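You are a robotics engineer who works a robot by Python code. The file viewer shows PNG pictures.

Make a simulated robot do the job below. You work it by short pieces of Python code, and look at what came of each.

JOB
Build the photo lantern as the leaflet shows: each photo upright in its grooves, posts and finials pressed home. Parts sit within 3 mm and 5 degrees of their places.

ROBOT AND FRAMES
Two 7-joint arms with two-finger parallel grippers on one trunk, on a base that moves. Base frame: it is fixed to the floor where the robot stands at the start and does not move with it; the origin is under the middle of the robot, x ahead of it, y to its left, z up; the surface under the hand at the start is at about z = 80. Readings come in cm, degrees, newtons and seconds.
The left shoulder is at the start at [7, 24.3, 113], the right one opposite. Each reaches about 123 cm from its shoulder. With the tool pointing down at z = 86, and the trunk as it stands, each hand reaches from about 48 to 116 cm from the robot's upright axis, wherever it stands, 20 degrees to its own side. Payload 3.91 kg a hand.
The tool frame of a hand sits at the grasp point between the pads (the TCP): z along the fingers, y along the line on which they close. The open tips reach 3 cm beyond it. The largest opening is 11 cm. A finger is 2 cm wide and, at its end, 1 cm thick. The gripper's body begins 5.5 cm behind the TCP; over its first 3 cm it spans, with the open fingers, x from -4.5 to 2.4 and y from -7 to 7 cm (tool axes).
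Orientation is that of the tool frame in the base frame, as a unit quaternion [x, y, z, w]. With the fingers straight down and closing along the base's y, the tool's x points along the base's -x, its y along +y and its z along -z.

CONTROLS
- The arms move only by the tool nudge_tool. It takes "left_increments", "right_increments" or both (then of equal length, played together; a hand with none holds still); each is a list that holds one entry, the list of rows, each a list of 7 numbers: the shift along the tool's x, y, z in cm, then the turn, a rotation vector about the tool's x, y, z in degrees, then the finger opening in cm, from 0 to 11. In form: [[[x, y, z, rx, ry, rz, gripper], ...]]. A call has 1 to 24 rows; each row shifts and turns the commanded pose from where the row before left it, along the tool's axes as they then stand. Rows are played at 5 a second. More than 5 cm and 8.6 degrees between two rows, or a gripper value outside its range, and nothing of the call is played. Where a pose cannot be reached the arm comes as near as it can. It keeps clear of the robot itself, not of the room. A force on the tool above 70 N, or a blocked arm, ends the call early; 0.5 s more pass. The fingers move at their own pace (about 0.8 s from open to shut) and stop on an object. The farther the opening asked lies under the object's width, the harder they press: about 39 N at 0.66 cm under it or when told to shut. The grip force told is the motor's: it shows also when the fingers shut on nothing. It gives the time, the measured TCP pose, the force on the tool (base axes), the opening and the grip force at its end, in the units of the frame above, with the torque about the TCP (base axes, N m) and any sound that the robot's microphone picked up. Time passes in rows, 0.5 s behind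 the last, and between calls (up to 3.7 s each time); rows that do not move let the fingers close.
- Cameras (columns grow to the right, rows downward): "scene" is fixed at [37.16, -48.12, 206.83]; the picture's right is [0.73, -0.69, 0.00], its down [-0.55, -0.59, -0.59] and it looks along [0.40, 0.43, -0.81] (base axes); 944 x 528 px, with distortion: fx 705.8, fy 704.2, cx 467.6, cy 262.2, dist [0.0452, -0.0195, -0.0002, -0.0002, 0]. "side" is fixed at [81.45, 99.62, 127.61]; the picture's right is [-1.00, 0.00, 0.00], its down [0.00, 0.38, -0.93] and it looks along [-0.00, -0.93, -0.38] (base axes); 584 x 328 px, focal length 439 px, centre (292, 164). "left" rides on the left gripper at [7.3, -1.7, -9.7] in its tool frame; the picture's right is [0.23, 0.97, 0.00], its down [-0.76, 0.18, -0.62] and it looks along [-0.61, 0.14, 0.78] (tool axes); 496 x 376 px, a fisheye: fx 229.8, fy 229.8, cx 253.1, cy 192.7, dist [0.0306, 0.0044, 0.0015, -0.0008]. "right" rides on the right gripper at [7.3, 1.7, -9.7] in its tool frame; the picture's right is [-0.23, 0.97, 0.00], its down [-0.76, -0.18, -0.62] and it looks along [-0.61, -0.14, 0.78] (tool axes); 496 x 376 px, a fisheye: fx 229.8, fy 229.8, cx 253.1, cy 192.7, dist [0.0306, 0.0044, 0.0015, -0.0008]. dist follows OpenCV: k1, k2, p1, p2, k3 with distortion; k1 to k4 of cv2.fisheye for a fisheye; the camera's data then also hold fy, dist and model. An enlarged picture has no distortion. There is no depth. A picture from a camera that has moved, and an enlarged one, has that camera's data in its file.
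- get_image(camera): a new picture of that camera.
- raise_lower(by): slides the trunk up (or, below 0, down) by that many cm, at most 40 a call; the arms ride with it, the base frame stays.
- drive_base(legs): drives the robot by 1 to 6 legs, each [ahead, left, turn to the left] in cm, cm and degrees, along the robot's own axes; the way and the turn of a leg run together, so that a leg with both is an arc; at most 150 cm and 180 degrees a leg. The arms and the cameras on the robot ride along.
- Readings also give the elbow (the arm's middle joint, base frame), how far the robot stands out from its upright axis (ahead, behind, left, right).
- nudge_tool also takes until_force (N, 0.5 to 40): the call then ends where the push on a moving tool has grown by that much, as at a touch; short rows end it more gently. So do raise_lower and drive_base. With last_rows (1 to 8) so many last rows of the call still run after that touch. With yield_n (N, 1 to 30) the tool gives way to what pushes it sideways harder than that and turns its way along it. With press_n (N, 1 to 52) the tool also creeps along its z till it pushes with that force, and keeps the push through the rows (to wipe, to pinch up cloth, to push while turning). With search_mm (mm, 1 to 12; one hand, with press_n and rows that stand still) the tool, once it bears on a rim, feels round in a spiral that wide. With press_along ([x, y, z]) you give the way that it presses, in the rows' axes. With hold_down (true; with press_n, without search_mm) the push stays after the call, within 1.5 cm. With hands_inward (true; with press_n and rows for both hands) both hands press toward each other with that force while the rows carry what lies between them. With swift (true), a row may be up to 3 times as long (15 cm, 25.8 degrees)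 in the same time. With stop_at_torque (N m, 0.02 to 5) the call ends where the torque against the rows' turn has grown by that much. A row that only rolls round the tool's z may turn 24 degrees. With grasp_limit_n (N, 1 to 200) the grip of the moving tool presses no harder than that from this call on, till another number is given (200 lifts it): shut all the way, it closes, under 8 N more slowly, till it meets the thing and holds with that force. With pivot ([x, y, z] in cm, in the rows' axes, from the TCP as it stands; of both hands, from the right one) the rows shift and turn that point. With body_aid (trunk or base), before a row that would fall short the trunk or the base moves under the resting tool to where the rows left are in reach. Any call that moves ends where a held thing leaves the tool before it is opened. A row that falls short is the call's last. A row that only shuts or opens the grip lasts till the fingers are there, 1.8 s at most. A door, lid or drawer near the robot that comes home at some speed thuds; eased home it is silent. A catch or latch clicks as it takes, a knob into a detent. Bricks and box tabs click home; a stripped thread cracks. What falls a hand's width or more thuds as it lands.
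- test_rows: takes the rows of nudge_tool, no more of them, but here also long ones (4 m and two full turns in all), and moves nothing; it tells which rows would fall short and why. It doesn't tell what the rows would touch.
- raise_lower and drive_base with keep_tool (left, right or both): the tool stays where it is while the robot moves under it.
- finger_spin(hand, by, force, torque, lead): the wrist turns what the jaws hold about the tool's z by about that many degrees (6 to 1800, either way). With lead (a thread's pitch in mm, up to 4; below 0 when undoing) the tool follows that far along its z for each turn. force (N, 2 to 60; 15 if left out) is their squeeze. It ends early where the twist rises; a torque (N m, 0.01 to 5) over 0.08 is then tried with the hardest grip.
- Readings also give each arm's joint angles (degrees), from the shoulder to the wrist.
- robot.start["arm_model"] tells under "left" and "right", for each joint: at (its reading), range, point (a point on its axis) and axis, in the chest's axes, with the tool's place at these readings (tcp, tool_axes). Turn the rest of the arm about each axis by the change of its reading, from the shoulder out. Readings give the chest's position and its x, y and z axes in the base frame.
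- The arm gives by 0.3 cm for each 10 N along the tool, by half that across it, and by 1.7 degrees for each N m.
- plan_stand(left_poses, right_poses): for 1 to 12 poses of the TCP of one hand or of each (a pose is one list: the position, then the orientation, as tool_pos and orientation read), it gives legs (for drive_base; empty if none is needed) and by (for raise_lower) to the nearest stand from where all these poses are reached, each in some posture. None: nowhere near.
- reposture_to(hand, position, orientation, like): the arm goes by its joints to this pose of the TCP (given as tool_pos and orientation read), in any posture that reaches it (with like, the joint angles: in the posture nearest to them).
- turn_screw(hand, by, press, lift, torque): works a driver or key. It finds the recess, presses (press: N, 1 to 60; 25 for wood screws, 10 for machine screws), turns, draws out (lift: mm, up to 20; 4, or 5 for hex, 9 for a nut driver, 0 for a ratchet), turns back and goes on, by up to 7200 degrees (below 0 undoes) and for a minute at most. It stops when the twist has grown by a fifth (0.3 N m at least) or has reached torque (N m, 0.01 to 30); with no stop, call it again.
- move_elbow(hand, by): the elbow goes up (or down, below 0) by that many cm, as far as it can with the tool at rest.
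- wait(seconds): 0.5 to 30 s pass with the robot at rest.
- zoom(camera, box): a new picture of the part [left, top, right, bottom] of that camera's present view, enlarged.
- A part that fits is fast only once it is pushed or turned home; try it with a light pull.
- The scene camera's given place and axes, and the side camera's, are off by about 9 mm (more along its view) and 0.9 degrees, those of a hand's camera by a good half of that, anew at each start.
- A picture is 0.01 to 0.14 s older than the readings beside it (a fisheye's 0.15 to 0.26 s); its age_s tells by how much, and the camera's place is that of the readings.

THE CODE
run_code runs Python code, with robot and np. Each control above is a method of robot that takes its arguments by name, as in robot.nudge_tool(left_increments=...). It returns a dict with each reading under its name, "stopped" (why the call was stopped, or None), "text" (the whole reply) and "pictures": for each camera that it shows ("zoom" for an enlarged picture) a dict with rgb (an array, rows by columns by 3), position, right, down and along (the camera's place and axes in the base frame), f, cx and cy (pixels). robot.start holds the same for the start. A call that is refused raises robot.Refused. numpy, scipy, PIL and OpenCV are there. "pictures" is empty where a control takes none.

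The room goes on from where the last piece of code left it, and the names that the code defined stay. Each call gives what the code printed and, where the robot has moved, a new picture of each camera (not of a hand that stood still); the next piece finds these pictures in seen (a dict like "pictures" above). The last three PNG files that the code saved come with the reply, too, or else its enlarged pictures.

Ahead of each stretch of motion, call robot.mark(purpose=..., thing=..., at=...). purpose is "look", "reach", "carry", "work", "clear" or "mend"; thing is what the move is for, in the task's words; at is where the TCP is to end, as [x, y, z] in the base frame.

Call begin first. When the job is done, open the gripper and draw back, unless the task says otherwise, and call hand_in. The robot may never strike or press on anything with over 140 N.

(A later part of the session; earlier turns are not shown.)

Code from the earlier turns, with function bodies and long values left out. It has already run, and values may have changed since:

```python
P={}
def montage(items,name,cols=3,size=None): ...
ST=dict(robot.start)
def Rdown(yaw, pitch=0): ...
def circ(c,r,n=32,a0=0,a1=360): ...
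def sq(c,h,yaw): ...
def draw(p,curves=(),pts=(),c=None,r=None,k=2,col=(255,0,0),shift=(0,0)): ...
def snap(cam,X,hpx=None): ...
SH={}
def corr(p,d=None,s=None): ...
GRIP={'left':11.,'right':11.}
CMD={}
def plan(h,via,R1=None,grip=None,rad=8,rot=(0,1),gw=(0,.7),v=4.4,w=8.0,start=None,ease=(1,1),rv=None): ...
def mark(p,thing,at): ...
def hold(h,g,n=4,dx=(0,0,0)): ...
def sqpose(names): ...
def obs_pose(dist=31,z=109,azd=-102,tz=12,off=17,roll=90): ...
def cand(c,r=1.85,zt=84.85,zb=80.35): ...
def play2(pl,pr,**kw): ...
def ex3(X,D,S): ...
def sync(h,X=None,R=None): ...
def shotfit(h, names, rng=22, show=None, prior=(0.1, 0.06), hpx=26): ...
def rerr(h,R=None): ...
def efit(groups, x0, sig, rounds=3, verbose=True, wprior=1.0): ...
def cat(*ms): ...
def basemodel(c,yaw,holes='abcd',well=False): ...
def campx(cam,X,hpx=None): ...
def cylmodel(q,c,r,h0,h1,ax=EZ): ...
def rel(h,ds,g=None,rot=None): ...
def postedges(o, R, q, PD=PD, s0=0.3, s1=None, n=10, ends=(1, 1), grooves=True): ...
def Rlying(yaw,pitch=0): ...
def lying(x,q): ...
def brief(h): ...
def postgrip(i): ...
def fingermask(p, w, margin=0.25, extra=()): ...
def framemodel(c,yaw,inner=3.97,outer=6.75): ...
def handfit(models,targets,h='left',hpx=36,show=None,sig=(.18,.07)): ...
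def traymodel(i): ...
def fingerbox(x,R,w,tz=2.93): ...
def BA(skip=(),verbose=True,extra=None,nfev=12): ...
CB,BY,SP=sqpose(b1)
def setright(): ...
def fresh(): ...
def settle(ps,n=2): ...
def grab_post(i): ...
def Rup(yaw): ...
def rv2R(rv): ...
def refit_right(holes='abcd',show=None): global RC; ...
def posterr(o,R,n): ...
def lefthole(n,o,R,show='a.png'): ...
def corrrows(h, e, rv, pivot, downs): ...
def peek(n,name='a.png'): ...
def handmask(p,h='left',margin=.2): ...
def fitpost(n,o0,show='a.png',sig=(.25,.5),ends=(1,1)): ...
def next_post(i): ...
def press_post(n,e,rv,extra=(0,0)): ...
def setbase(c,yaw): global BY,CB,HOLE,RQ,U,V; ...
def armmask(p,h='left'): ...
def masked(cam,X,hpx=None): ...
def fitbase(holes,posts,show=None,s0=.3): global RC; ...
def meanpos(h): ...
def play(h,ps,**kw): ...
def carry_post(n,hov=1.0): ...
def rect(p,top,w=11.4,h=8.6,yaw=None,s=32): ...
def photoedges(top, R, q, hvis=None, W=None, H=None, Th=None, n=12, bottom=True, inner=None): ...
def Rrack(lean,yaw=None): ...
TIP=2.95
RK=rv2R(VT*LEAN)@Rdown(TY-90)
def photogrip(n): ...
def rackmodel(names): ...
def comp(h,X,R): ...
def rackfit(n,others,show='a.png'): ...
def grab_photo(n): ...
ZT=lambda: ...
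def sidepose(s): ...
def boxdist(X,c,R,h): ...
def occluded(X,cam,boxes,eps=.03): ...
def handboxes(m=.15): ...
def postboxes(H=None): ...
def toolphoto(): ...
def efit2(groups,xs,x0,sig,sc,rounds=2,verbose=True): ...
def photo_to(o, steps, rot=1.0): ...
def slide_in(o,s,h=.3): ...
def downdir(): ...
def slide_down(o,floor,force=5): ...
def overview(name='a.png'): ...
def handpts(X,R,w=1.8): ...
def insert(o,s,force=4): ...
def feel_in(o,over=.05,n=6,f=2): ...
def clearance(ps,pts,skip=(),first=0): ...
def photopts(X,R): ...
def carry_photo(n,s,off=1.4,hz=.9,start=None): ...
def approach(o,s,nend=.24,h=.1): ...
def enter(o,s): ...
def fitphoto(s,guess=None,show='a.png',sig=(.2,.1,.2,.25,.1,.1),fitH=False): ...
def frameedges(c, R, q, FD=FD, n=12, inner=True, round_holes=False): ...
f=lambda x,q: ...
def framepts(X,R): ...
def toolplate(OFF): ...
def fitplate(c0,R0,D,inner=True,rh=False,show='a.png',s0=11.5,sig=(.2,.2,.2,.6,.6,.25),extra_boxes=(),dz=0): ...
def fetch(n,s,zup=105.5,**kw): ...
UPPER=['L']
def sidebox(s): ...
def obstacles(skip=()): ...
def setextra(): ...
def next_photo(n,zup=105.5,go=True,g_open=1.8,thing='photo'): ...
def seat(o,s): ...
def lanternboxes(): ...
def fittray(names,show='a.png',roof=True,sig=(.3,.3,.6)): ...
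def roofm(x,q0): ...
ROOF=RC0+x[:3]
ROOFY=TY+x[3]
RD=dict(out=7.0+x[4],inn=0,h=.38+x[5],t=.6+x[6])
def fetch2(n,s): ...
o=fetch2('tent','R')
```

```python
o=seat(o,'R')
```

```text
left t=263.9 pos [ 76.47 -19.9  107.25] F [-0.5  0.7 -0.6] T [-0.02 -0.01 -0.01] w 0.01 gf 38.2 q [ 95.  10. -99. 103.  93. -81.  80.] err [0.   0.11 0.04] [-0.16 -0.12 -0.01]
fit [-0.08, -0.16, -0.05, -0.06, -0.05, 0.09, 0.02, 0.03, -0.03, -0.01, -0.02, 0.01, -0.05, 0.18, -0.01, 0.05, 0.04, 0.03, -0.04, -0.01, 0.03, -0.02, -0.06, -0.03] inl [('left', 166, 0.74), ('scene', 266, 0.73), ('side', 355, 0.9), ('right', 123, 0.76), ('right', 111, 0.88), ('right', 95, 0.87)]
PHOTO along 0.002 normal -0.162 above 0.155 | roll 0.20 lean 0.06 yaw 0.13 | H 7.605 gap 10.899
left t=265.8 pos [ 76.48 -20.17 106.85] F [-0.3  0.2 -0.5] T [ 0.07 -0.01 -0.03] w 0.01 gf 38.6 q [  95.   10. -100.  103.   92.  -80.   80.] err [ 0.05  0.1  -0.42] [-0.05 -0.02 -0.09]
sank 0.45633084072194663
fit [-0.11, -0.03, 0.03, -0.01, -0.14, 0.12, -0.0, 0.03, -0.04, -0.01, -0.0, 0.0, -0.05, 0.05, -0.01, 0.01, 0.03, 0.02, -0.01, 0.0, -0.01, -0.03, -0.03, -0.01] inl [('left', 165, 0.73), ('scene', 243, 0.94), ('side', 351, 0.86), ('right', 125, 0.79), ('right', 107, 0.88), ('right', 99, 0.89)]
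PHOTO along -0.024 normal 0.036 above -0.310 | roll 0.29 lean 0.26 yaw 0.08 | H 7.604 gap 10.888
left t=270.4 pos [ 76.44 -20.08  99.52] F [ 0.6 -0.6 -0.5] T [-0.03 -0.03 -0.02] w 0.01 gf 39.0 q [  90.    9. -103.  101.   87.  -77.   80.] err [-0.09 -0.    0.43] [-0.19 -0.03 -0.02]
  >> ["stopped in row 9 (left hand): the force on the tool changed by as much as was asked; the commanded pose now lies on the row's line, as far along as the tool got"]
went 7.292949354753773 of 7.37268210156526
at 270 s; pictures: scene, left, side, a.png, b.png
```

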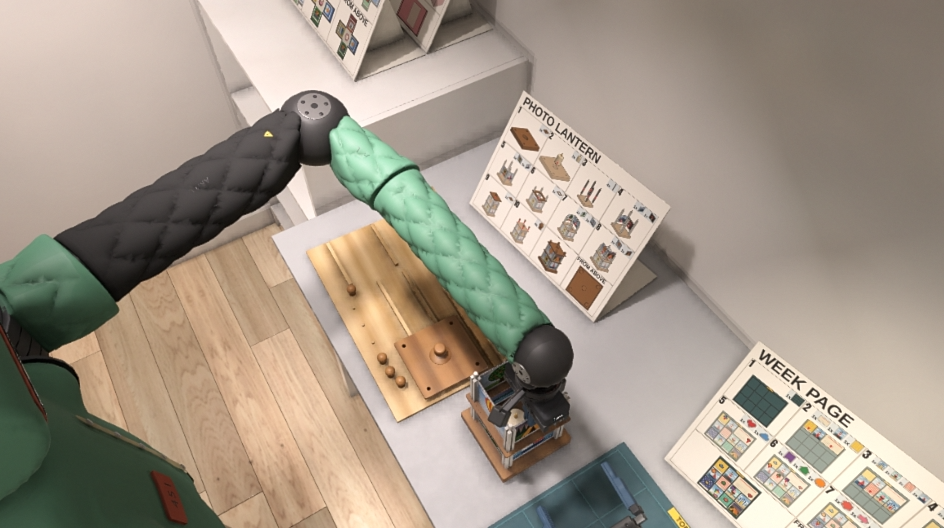

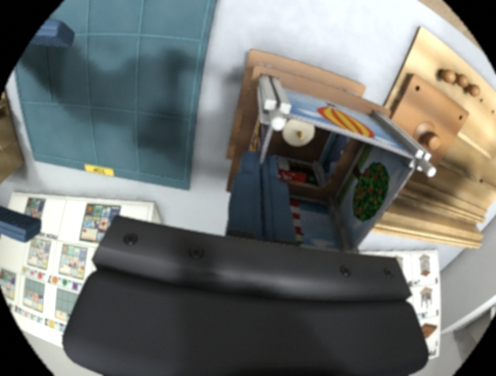

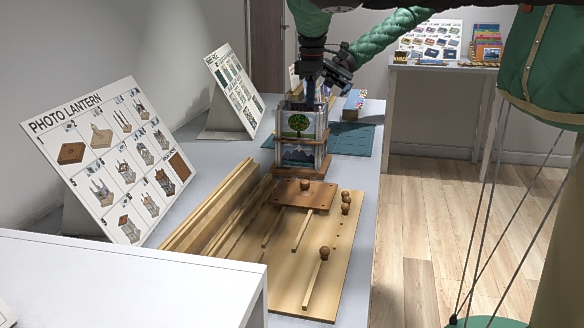

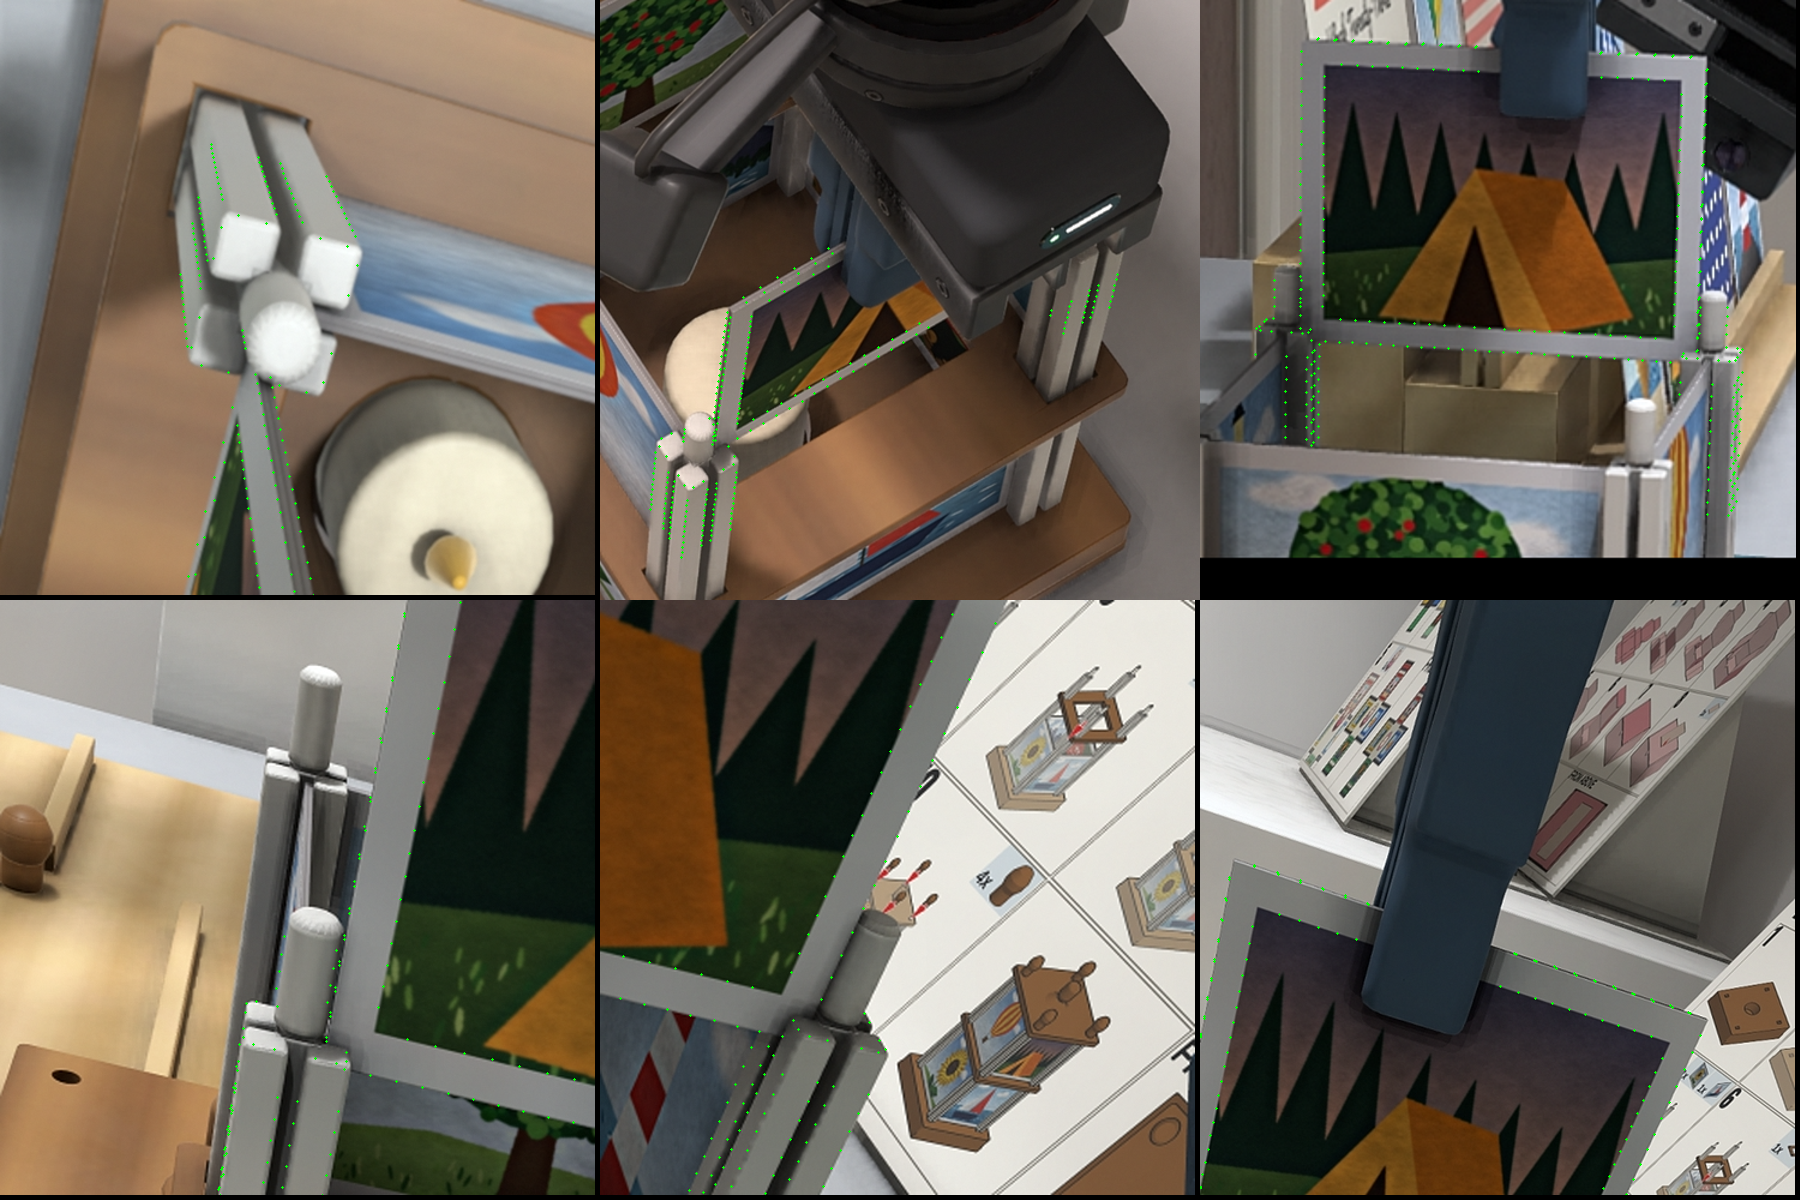

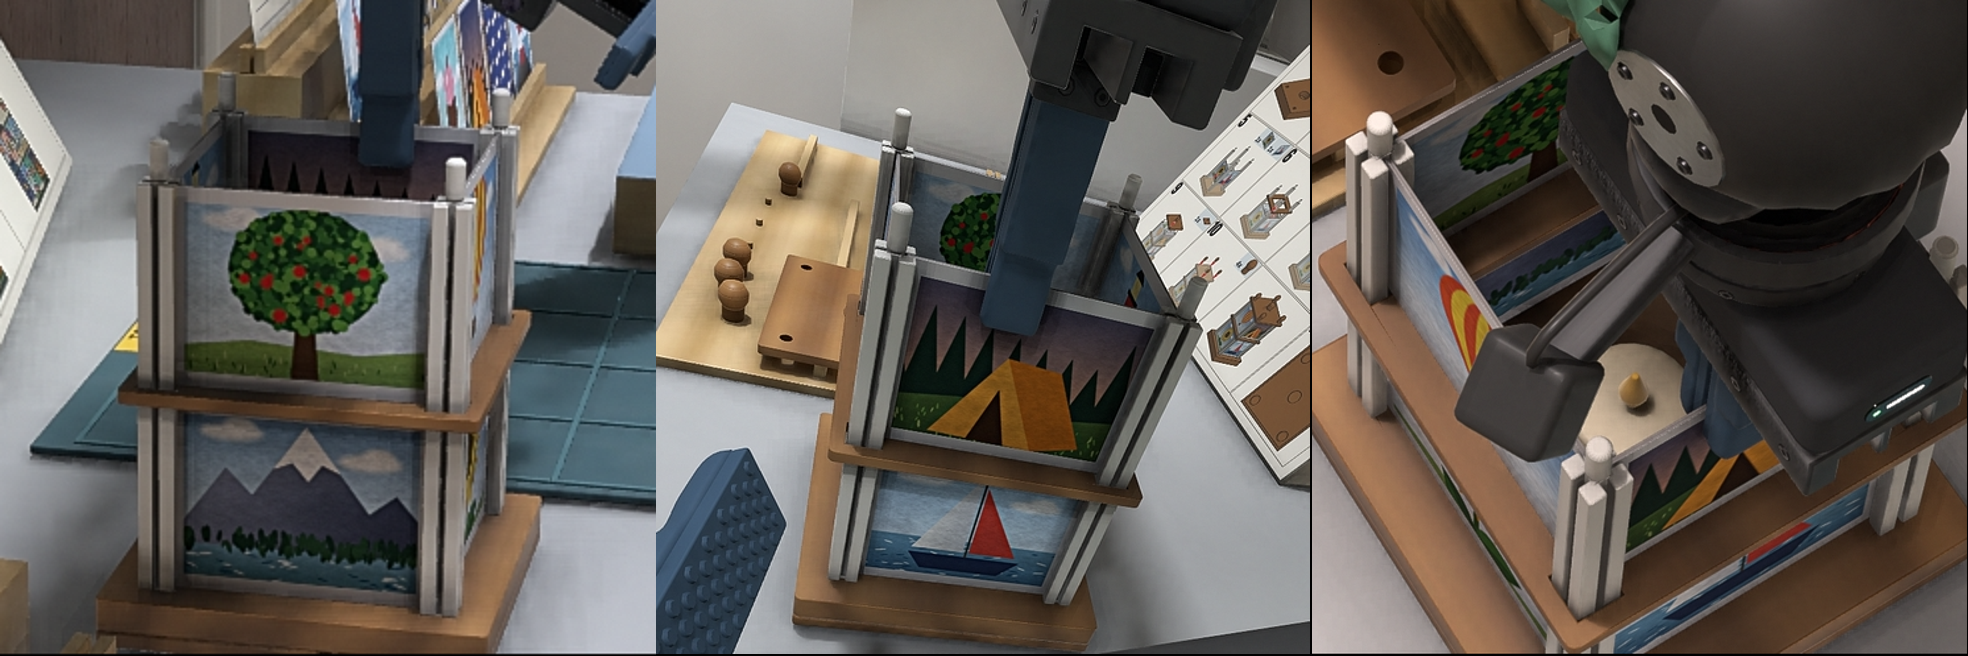

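```python
UPPER.append('R');setextra()
def revsil(c,R,prof,q,nseg=4,nv=3,rings=(),bottom=True):
    # silhouette of a body of revolution; prof: (r,z) from the bottom up; returns points, tangents, valid
    prof=np.array(prof,float);cc=R.T@(q['position']-c);D=np.hypot(cc[0],cc[1]);ph=np.arctan2(cc[1],cc[0])
    d=np.diff(prof,axis=0);na=np.arctan2(-d[:,0],d[:,1]);S=[]
    for i in range(len(d)):
        for s in np.linspace(.2,.8,nseg): S.append((*(prof[i]+s*d[i]),na[i]))
        if i+1<len(d):
            for s in np.linspace(.15,.85,nv): S.append((*prof[i+1],na[i]+s*(na[i+1]-na[i])))
    S=np.array(S);r,z,a=S.T;nr,nz=np.cos(a),np.sin(a);cs=(nr*r+nz*(z-cc[2]))/(np.maximum(nr,1e-3)*D);ok=abs(cs)<.995;dp=np.arccos(np.clip(cs,-1,1))
    X=[];T=[];K=[]
    for sg in(-1,1):
        f=ph+sg*dp;x=np.c_[r*np.cos(f),r*np.sin(f),z];n=np.c_[nr*np.cos(f),nr*np.sin(f),nz];t=np.cross(n,x-cc);X.append(x);T.append(t/np.linalg.norm(t,axis=1)[:,None]);K.append(ok)
    for i in rings:
        f=ph+np.radians(np.linspace(-70,70,13));X.append(np.c_[prof[i,0]*np.cos(f),prof[i,0]*np.sin(f),prof[i,1]+0*f]);T.append(np.c_[-np.sin(f),np.cos(f),0*f]);K.append(np.ones(13,bool))
    X=np.vstack(X);T=np.vstack(T);return c+X@R.T,T@R.T,np.concatenate(K)
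def revhid(X,c,R,prof,cam,eps=.03):
    prof=np.array(prof,float);L=(X-c)@R;cc=R.T@(cam-c);u=cc-L;u/=np.linalg.norm(u,axis=1)[:,None]
    Pn=L[:,None]+u[:,None]*np.r_[np.arange(.1,6,.08)][None,:,None];rr=np.interp(Pn[...,2],prof[:,1],prof[:,0],left=-1,right=-1)
    return (np.hypot(Pn[...,0],Pn[...,1])<rr-eps).any(1)
def knobprof(x): return [(.65+x[0],1.0+x[1]),(1.2+x[2],1.6+x[3]),(1.2+x[2],2.9+x[4]),(.95+x[5],3.25+x[6]),(0.01,3.32+x[6])]
pics=[snap('side',ROOF+[0,0,2],27),snap('scene',ROOF+[0,0,2],44)]
gs=[]
for p in pics:
    q0=corr(p);X,T,k=revsil(ROOF,np.eye(3),knobprof(np.zeros(7)),q0,nseg=6,nv=6)
    gs.append((p,lambda x,q0=q0,k=k:(q0,*[m[k] for m in revsil(ROOF+[x[7],x[8],0],np.eye(3),knobprof(x),q0,nseg=6,nv=6)[:2]])))
xk=efit2(gs,np.zeros(9),np.zeros(9),[.1,.2,.08,.2,.2,.1,.2,.03,.03],1.0,rounds=3)
print(knobprof(xk))
ims=[draw(p,pts=[f(xk)[1]],c=ROOF+[0,0,2],r=75,k=4) for p,f in gs]
FIN=[P['fin%d'%i].copy() for i in range(4)]
def finprof(x): return [(.72+x[0],0),(.72+x[0],1.15+x[1]),(.98+x[2],1.8+x[3]),(.98+x[2],2.0+x[4]),(.68+x[5],2.6+x[6]),(.3,2.85+x[7]),(.01,2.88+x[7])]
# triangulate first
fm=(FIN[1]+FIN[3])/2
pf=[snap('side',fm,27),snap('right',fm,30),snap('scene',fm,44),snap('side',FIN[0],27),snap('right',FIN[0],30),snap('scene',FIN[0],44)]
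cs=[fm]*3+[FIN[0]]*3
for f in FIN: f[2]=80.7
ims+=[draw(p,c=c,r=100,k=3,pts=[(lambda a:a[0][a[2]])(revsil(f,np.eye(3),finprof(np.zeros(8)),corr(p))) for f in FIN]) for p,c in zip(pf,cs)]
montage(ims,'a.png',3)
```

```text
fit [0.07, -0.21, -0.02, -0.2, -0.2, -0.03, -0.11, -0.0, -0.0] inl [('side', 68, 0.93), ('scene', 30, 0.97)]
[(np.float64(0.72103493285921), np.float64(0.7869781958673818)), (np.float64(1.1838472795525878), np.float64(1.4000874685354983)), (np.float64(1.1838472795525878), np.float64(2.6994964015074956)), (np.float64(0.9205425180153213), np.float64(3.136329205444281)), (0.01, np.float64(3.206329205444281))]
at 270 s; pictures: a.png
```

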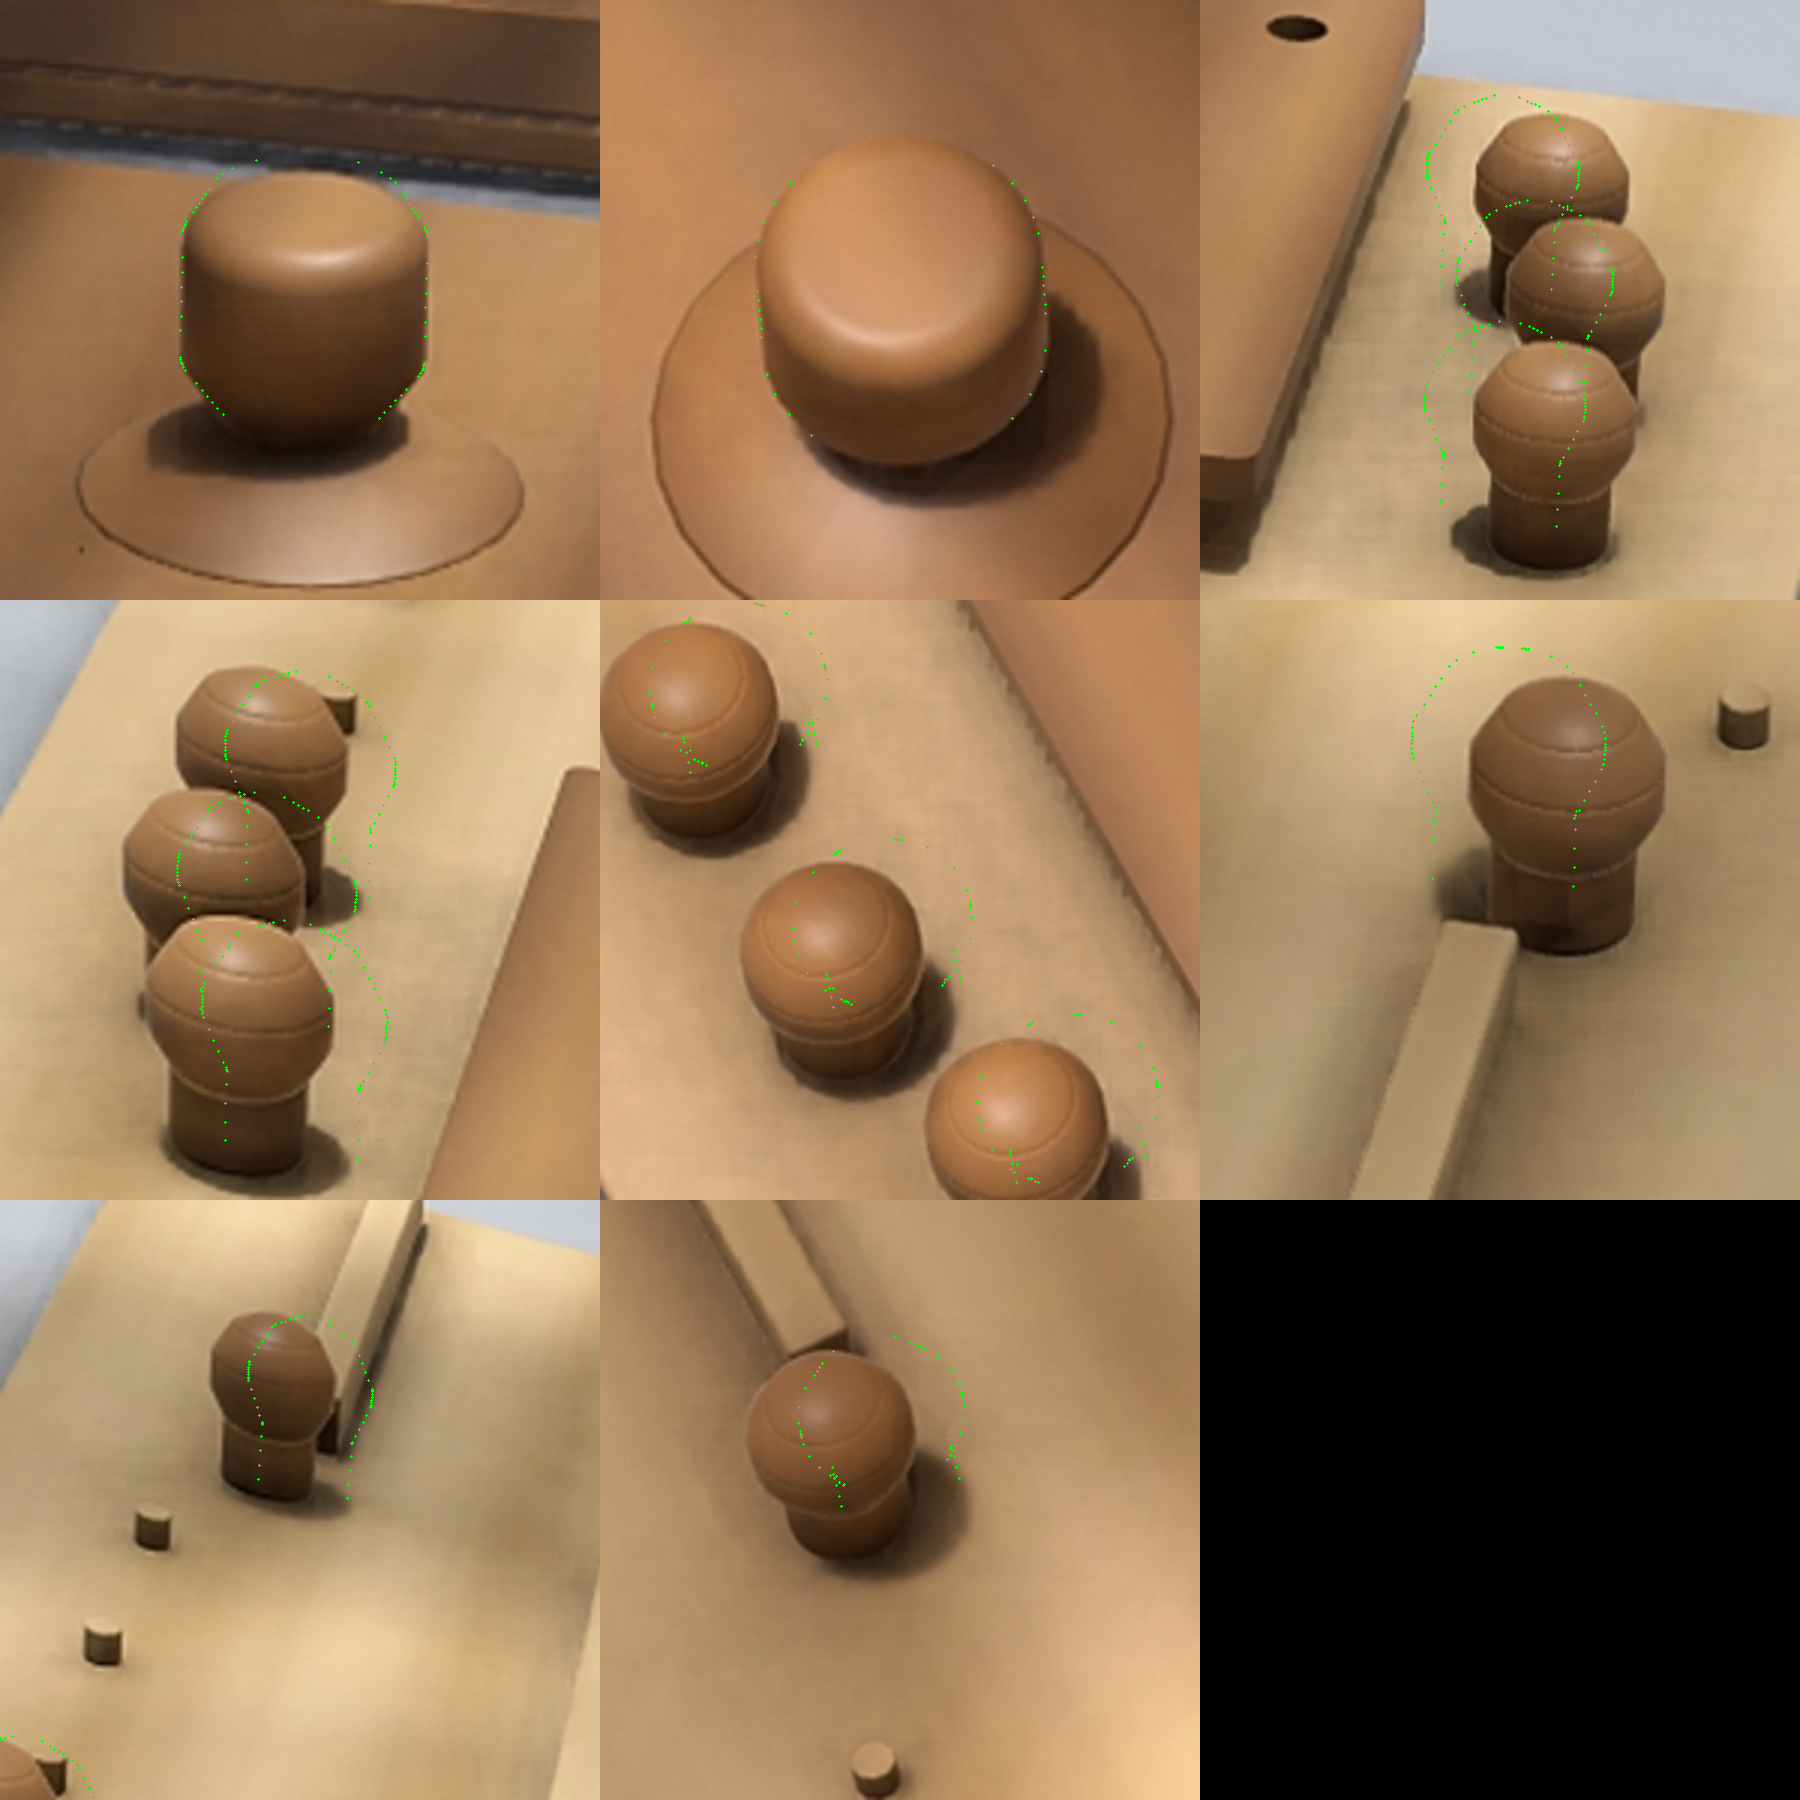

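```python
FIN0=[f+[-.62,.17,-.03] for f in FIN]
def finprof(x): return [(.72+x[0],0),(.72+x[0],1.1+x[1]),(1.0+x[2],1.7+x[3]),(1.0+x[2]+x[8],2.0+x[4]),(.68+x[5],2.55+x[6]),(.3,2.75+x[7]),(.01,2.8+x[7])]
def fpos(x,i): return FIN0[i]+[x[10+2*i],x[11+2*i],x[9]]
x=np.zeros(18)
for rnd in range(2):
    gs=[]
    for p,ids in zip(pf,[(1,2,3)]*3+[(0,)]*3):
        q0=corr(p);ks=[]
        for i in ids:
            X,T,k=revsil(fpos(x,i),np.eye(3),finprof(x),q0,rings=(0,1,3,4))
            for j in ids: k&=~revhid(X,fpos(x,j),np.eye(3),finprof(x),q0['position'])
            ks.append(k)
        gs.append((p,lambda x,q0=q0,ks=ks,ids=ids:(q0,*cat(*[[m[k] for m in revsil(fpos(x,i),np.eye(3),finprof(x),q0,rings=(0,1,3,4))[:2]] for i,k in zip(ids,ks)]))))
    x=efit2(gs,x,np.zeros(18),[.04,.1,.04,.1,.1,.06,.1,.1,.03,.06]+[.1]*8,1.0 if rnd==0 else .3,rounds=3)
FP=np.array(finprof(x));FIN=[fpos(x,i) for i in range(4)];print(FP,FIN)
montage([draw(p,c=c-[.6,0,0],r=100,k=3,pts=[f(x)[1]]) for (p,f),c in zip(gs,cs)],'a.png',3)
```

```text
fit [0.02, -0.18, -0.01, -0.2, -0.17, 0.07, -0.17, -0.08, 0.01, 0.11, 0.05, 0.15, 0.04, 0.05, 0.03, 0.03, 0.02, 0.04] inl [('side', 293, 0.93), ('right', 293, 0.86), ('scene', 242, 0.79), ('side', 106, 0.89), ('right', 120, 0.9), ('scene', 96, 0.9)]
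fit [0.01, -0.18, -0.01, -0.19, -0.16, 0.07, -0.17, -0.07, 0.01, 0.1, 0.05, 0.16, 0.04, 0.05, 0.02, 0.03, 0.02, 0.04] inl [('side', 297, 0.94), ('right', 293, 0.84), ('scene', 268, 0.83), ('side', 116, 0.91), ('right', 120, 0.89), ('scene', 96, 0.88)]
[[0.73 0.  ]
 [0.73 0.92]
 [0.99 1.51]
 [1.   1.84]
 [0.75 2.38]
 [0.3  2.68]
 [0.01 2.73]] [array([75.47, 30.35, 80.77]), array([69.74, 13.03, 80.77]), array([68.99,  9.61, 80.77]), array([69.07,  6.56, 80.77])]
at 270 s; pictures: a.png
```

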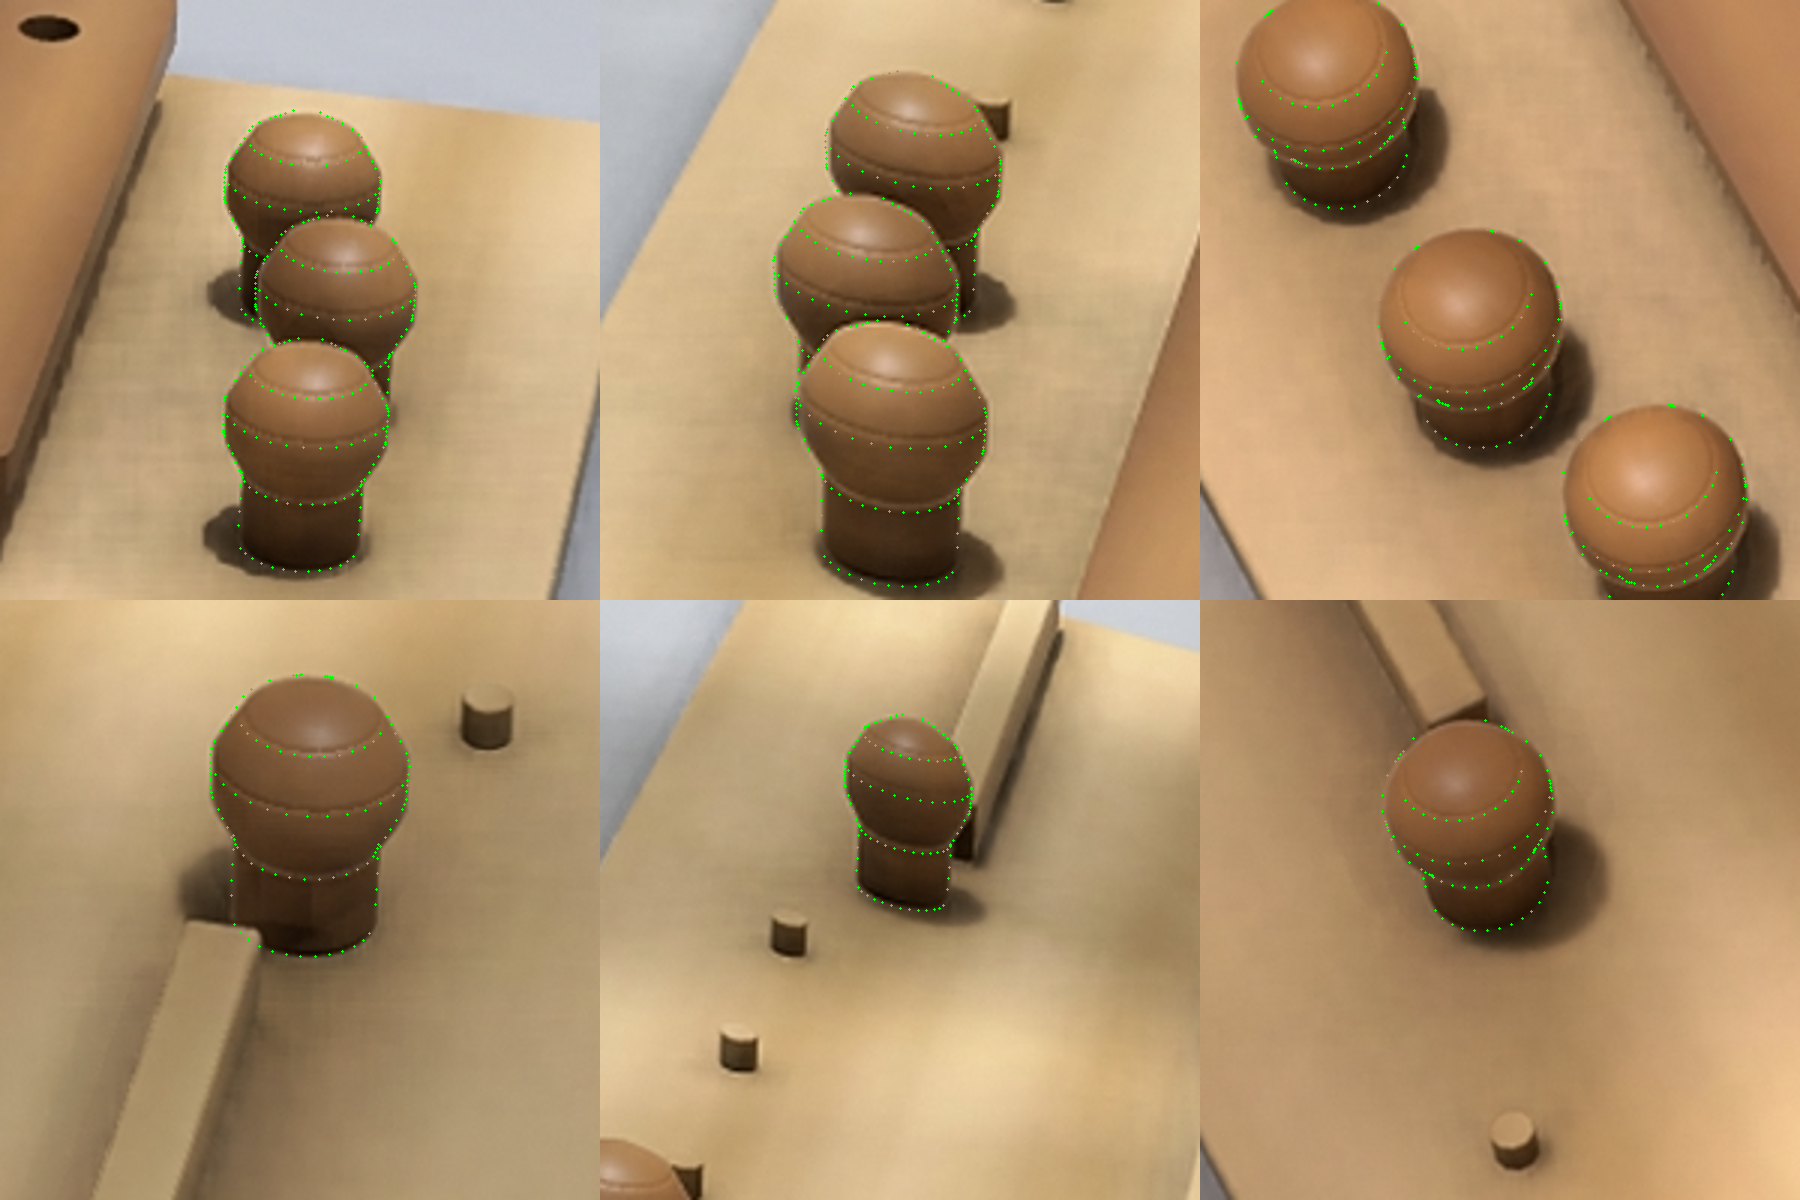

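```python
RG=ROOF+[0,0,.75+TIP];RR=Rdown(ROOFY)
x,R=CMD['left'];up=x.copy();up[2]=105.6;pre=RG+[0,0,3.3];over=pre.copy();over[2]=104.5
g0=GRIP['left'];GRIP['left']=1.8
ps=plan('left',[up,over,pre],RR,4.0,rad=[3,9],gw=(.2,.7));GRIP['left']=g0
clearance([(x,R,0)]+ps,lambda X,R:handpts(X,R,4))
mark('clear','photo',up)
play('left',rel('left',[[0,0,0]],1.8))
mark('reach','roof',RG)
play('left',settle(ps))
def roofmodel(q):
    X,T=cat(frameedges(ROOF,Rup(ROOFY),q,RD,n=30,inner=False,round_holes=True),circ(ROOF,2.2,40))
    k=~occluded(X,q['position'],[(ROOF+[0,0,2.0],np.eye(3),(1.2,1.2,1.1))]);return X[k],T[k]
hs=sq(ROOF,SP/2,ROOFY)
xv,Rv=handfit(roofmodel,[hs[0],hs[3],ROOF],show='a.png',sig=(.15,.06))
print(xv-CMD['left'][0],rerr('left'))
```

```text
upR 2.9 upR 3.1 pina 3.7 pind 3.2 pind 2.8 pind 2.6 pind 4.0 pind 7.2 pind 9.3 postd 8.3 postd 8.3 postd 8.3
left t=271.0 pos [ 76.46 -20.07  99.51] F [0.4 0.8 0.5] T [ 0.    0.02 -0.02] w 1.80 gf 0.1 q [  90.    9. -103.  101.   87.  -77.   80.] err [ 0.01  0.01 -0.01] [-0.14  0.04 -0.02]
left t=273.8 pos [78.7   5.47 89.4 ] F [ 0.2 -0.3 -0.5] T [-0.05 -0.01  0.02] w 4.02 gf 0.1 q [  85.   34. -109.  112.   77.  -71.   67.] err [ 0.24 -0.08  0.02] [-0.4   0.02 -0.07]
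fit [-0.165, 0.106, 0.0, 0.007, 0.004, 0.021] sd [0.019, 0.02, 0.015, 0.058, 0.058, 0.038] inl [('left', 47, 0.77), ('left', 51, 0.75), ('left', 29, 0.72)]
[ 0.17 -0.01  0.02] [-0.39  0.03 -0.05]
at 274 s; pictures: scene, left, side, a.png
```

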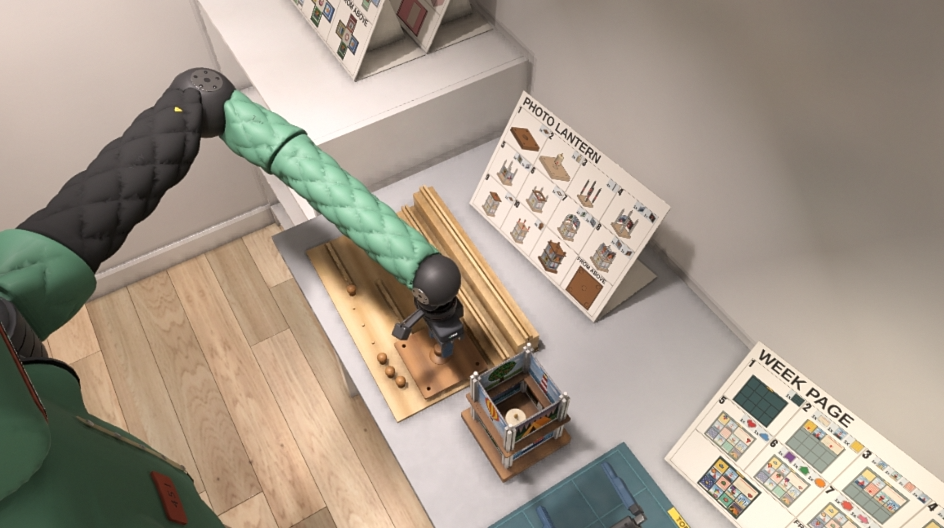

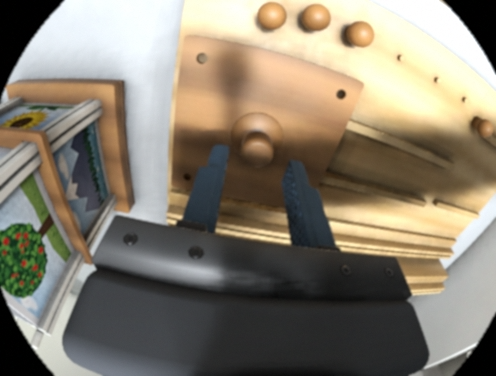

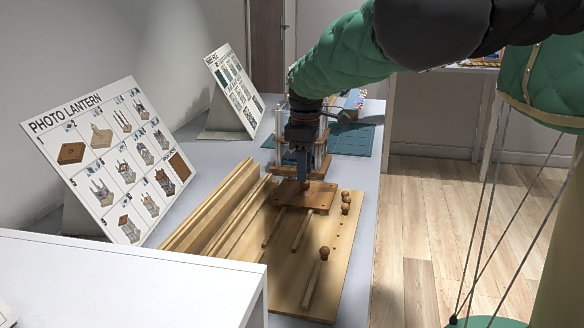

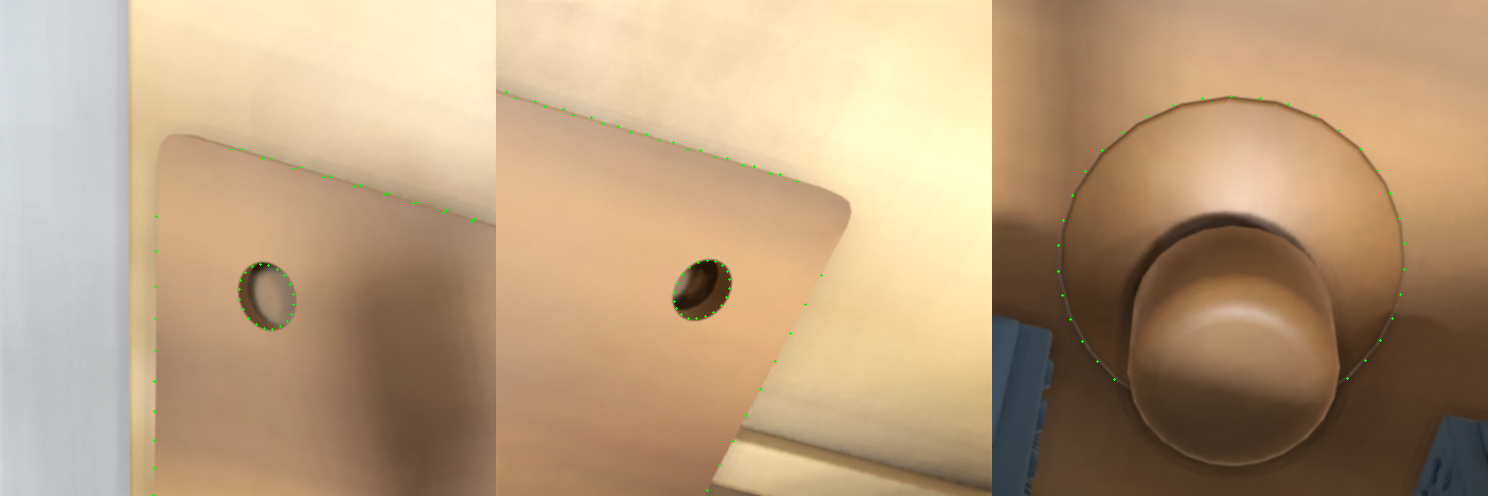

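```python
fitbase('','abcd',s0=9.5,show='b.png');setextra()
g,Rg=comp('left',RG,RR)
ps=plan('left',[g+[0,0,1.8],g],Rg,rad=1,v=1.8,rot=(0,.4))
ps+=[(g,Rg,4.0)]+[(g,Rg,1.6)]*4
play('left',ps)
xv,Rv=handfit(roofmodel,[hs[0],hs[3],ROOF],show='a.png',sig=(.15,.06))
print(xv-RG,rerr('left'))
```

```text
fit [-0.065, -0.141, 0.37, -0.034, 0.042, -0.024, 0.002, -0.001, 0.009] sd [0.008, 0.008, 0.037, 0.018, 0.019, 0.019, 0.027, 0.027, 0.026] inl [('scene', 346, 0.72), ('side', 204, 0.66), ('right', 213, 0.62), ('right', 280, 0.68)]
[ 78.81 -15.17  82.21] -12.442714370673253
left t=276.0 pos [78.41  5.59 86.08] F [ 0.   0.5 -0.6] T [-0.03  0.01  0.02] w 2.26 gf 38.4 q [  83.   34. -110.  111.   75.  -70.   67.] err [ 0.13 -0.01  0.02] [-0.26 -0.01 -0.19]
fit [-0.112, 0.09, -0.021, 0.004, 0.008, 0.036] sd [0.015, 0.018, 0.013, 0.058, 0.059, 0.039] inl [('left', 44, 0.59), ('left', 48, 0.67), ('left', 14, 0.79)]
[-0.05  0.01 -0.02] [-0.26 -0.   -0.15]
at 276 s; pictures: scene, left, side, b.png, a.png
```

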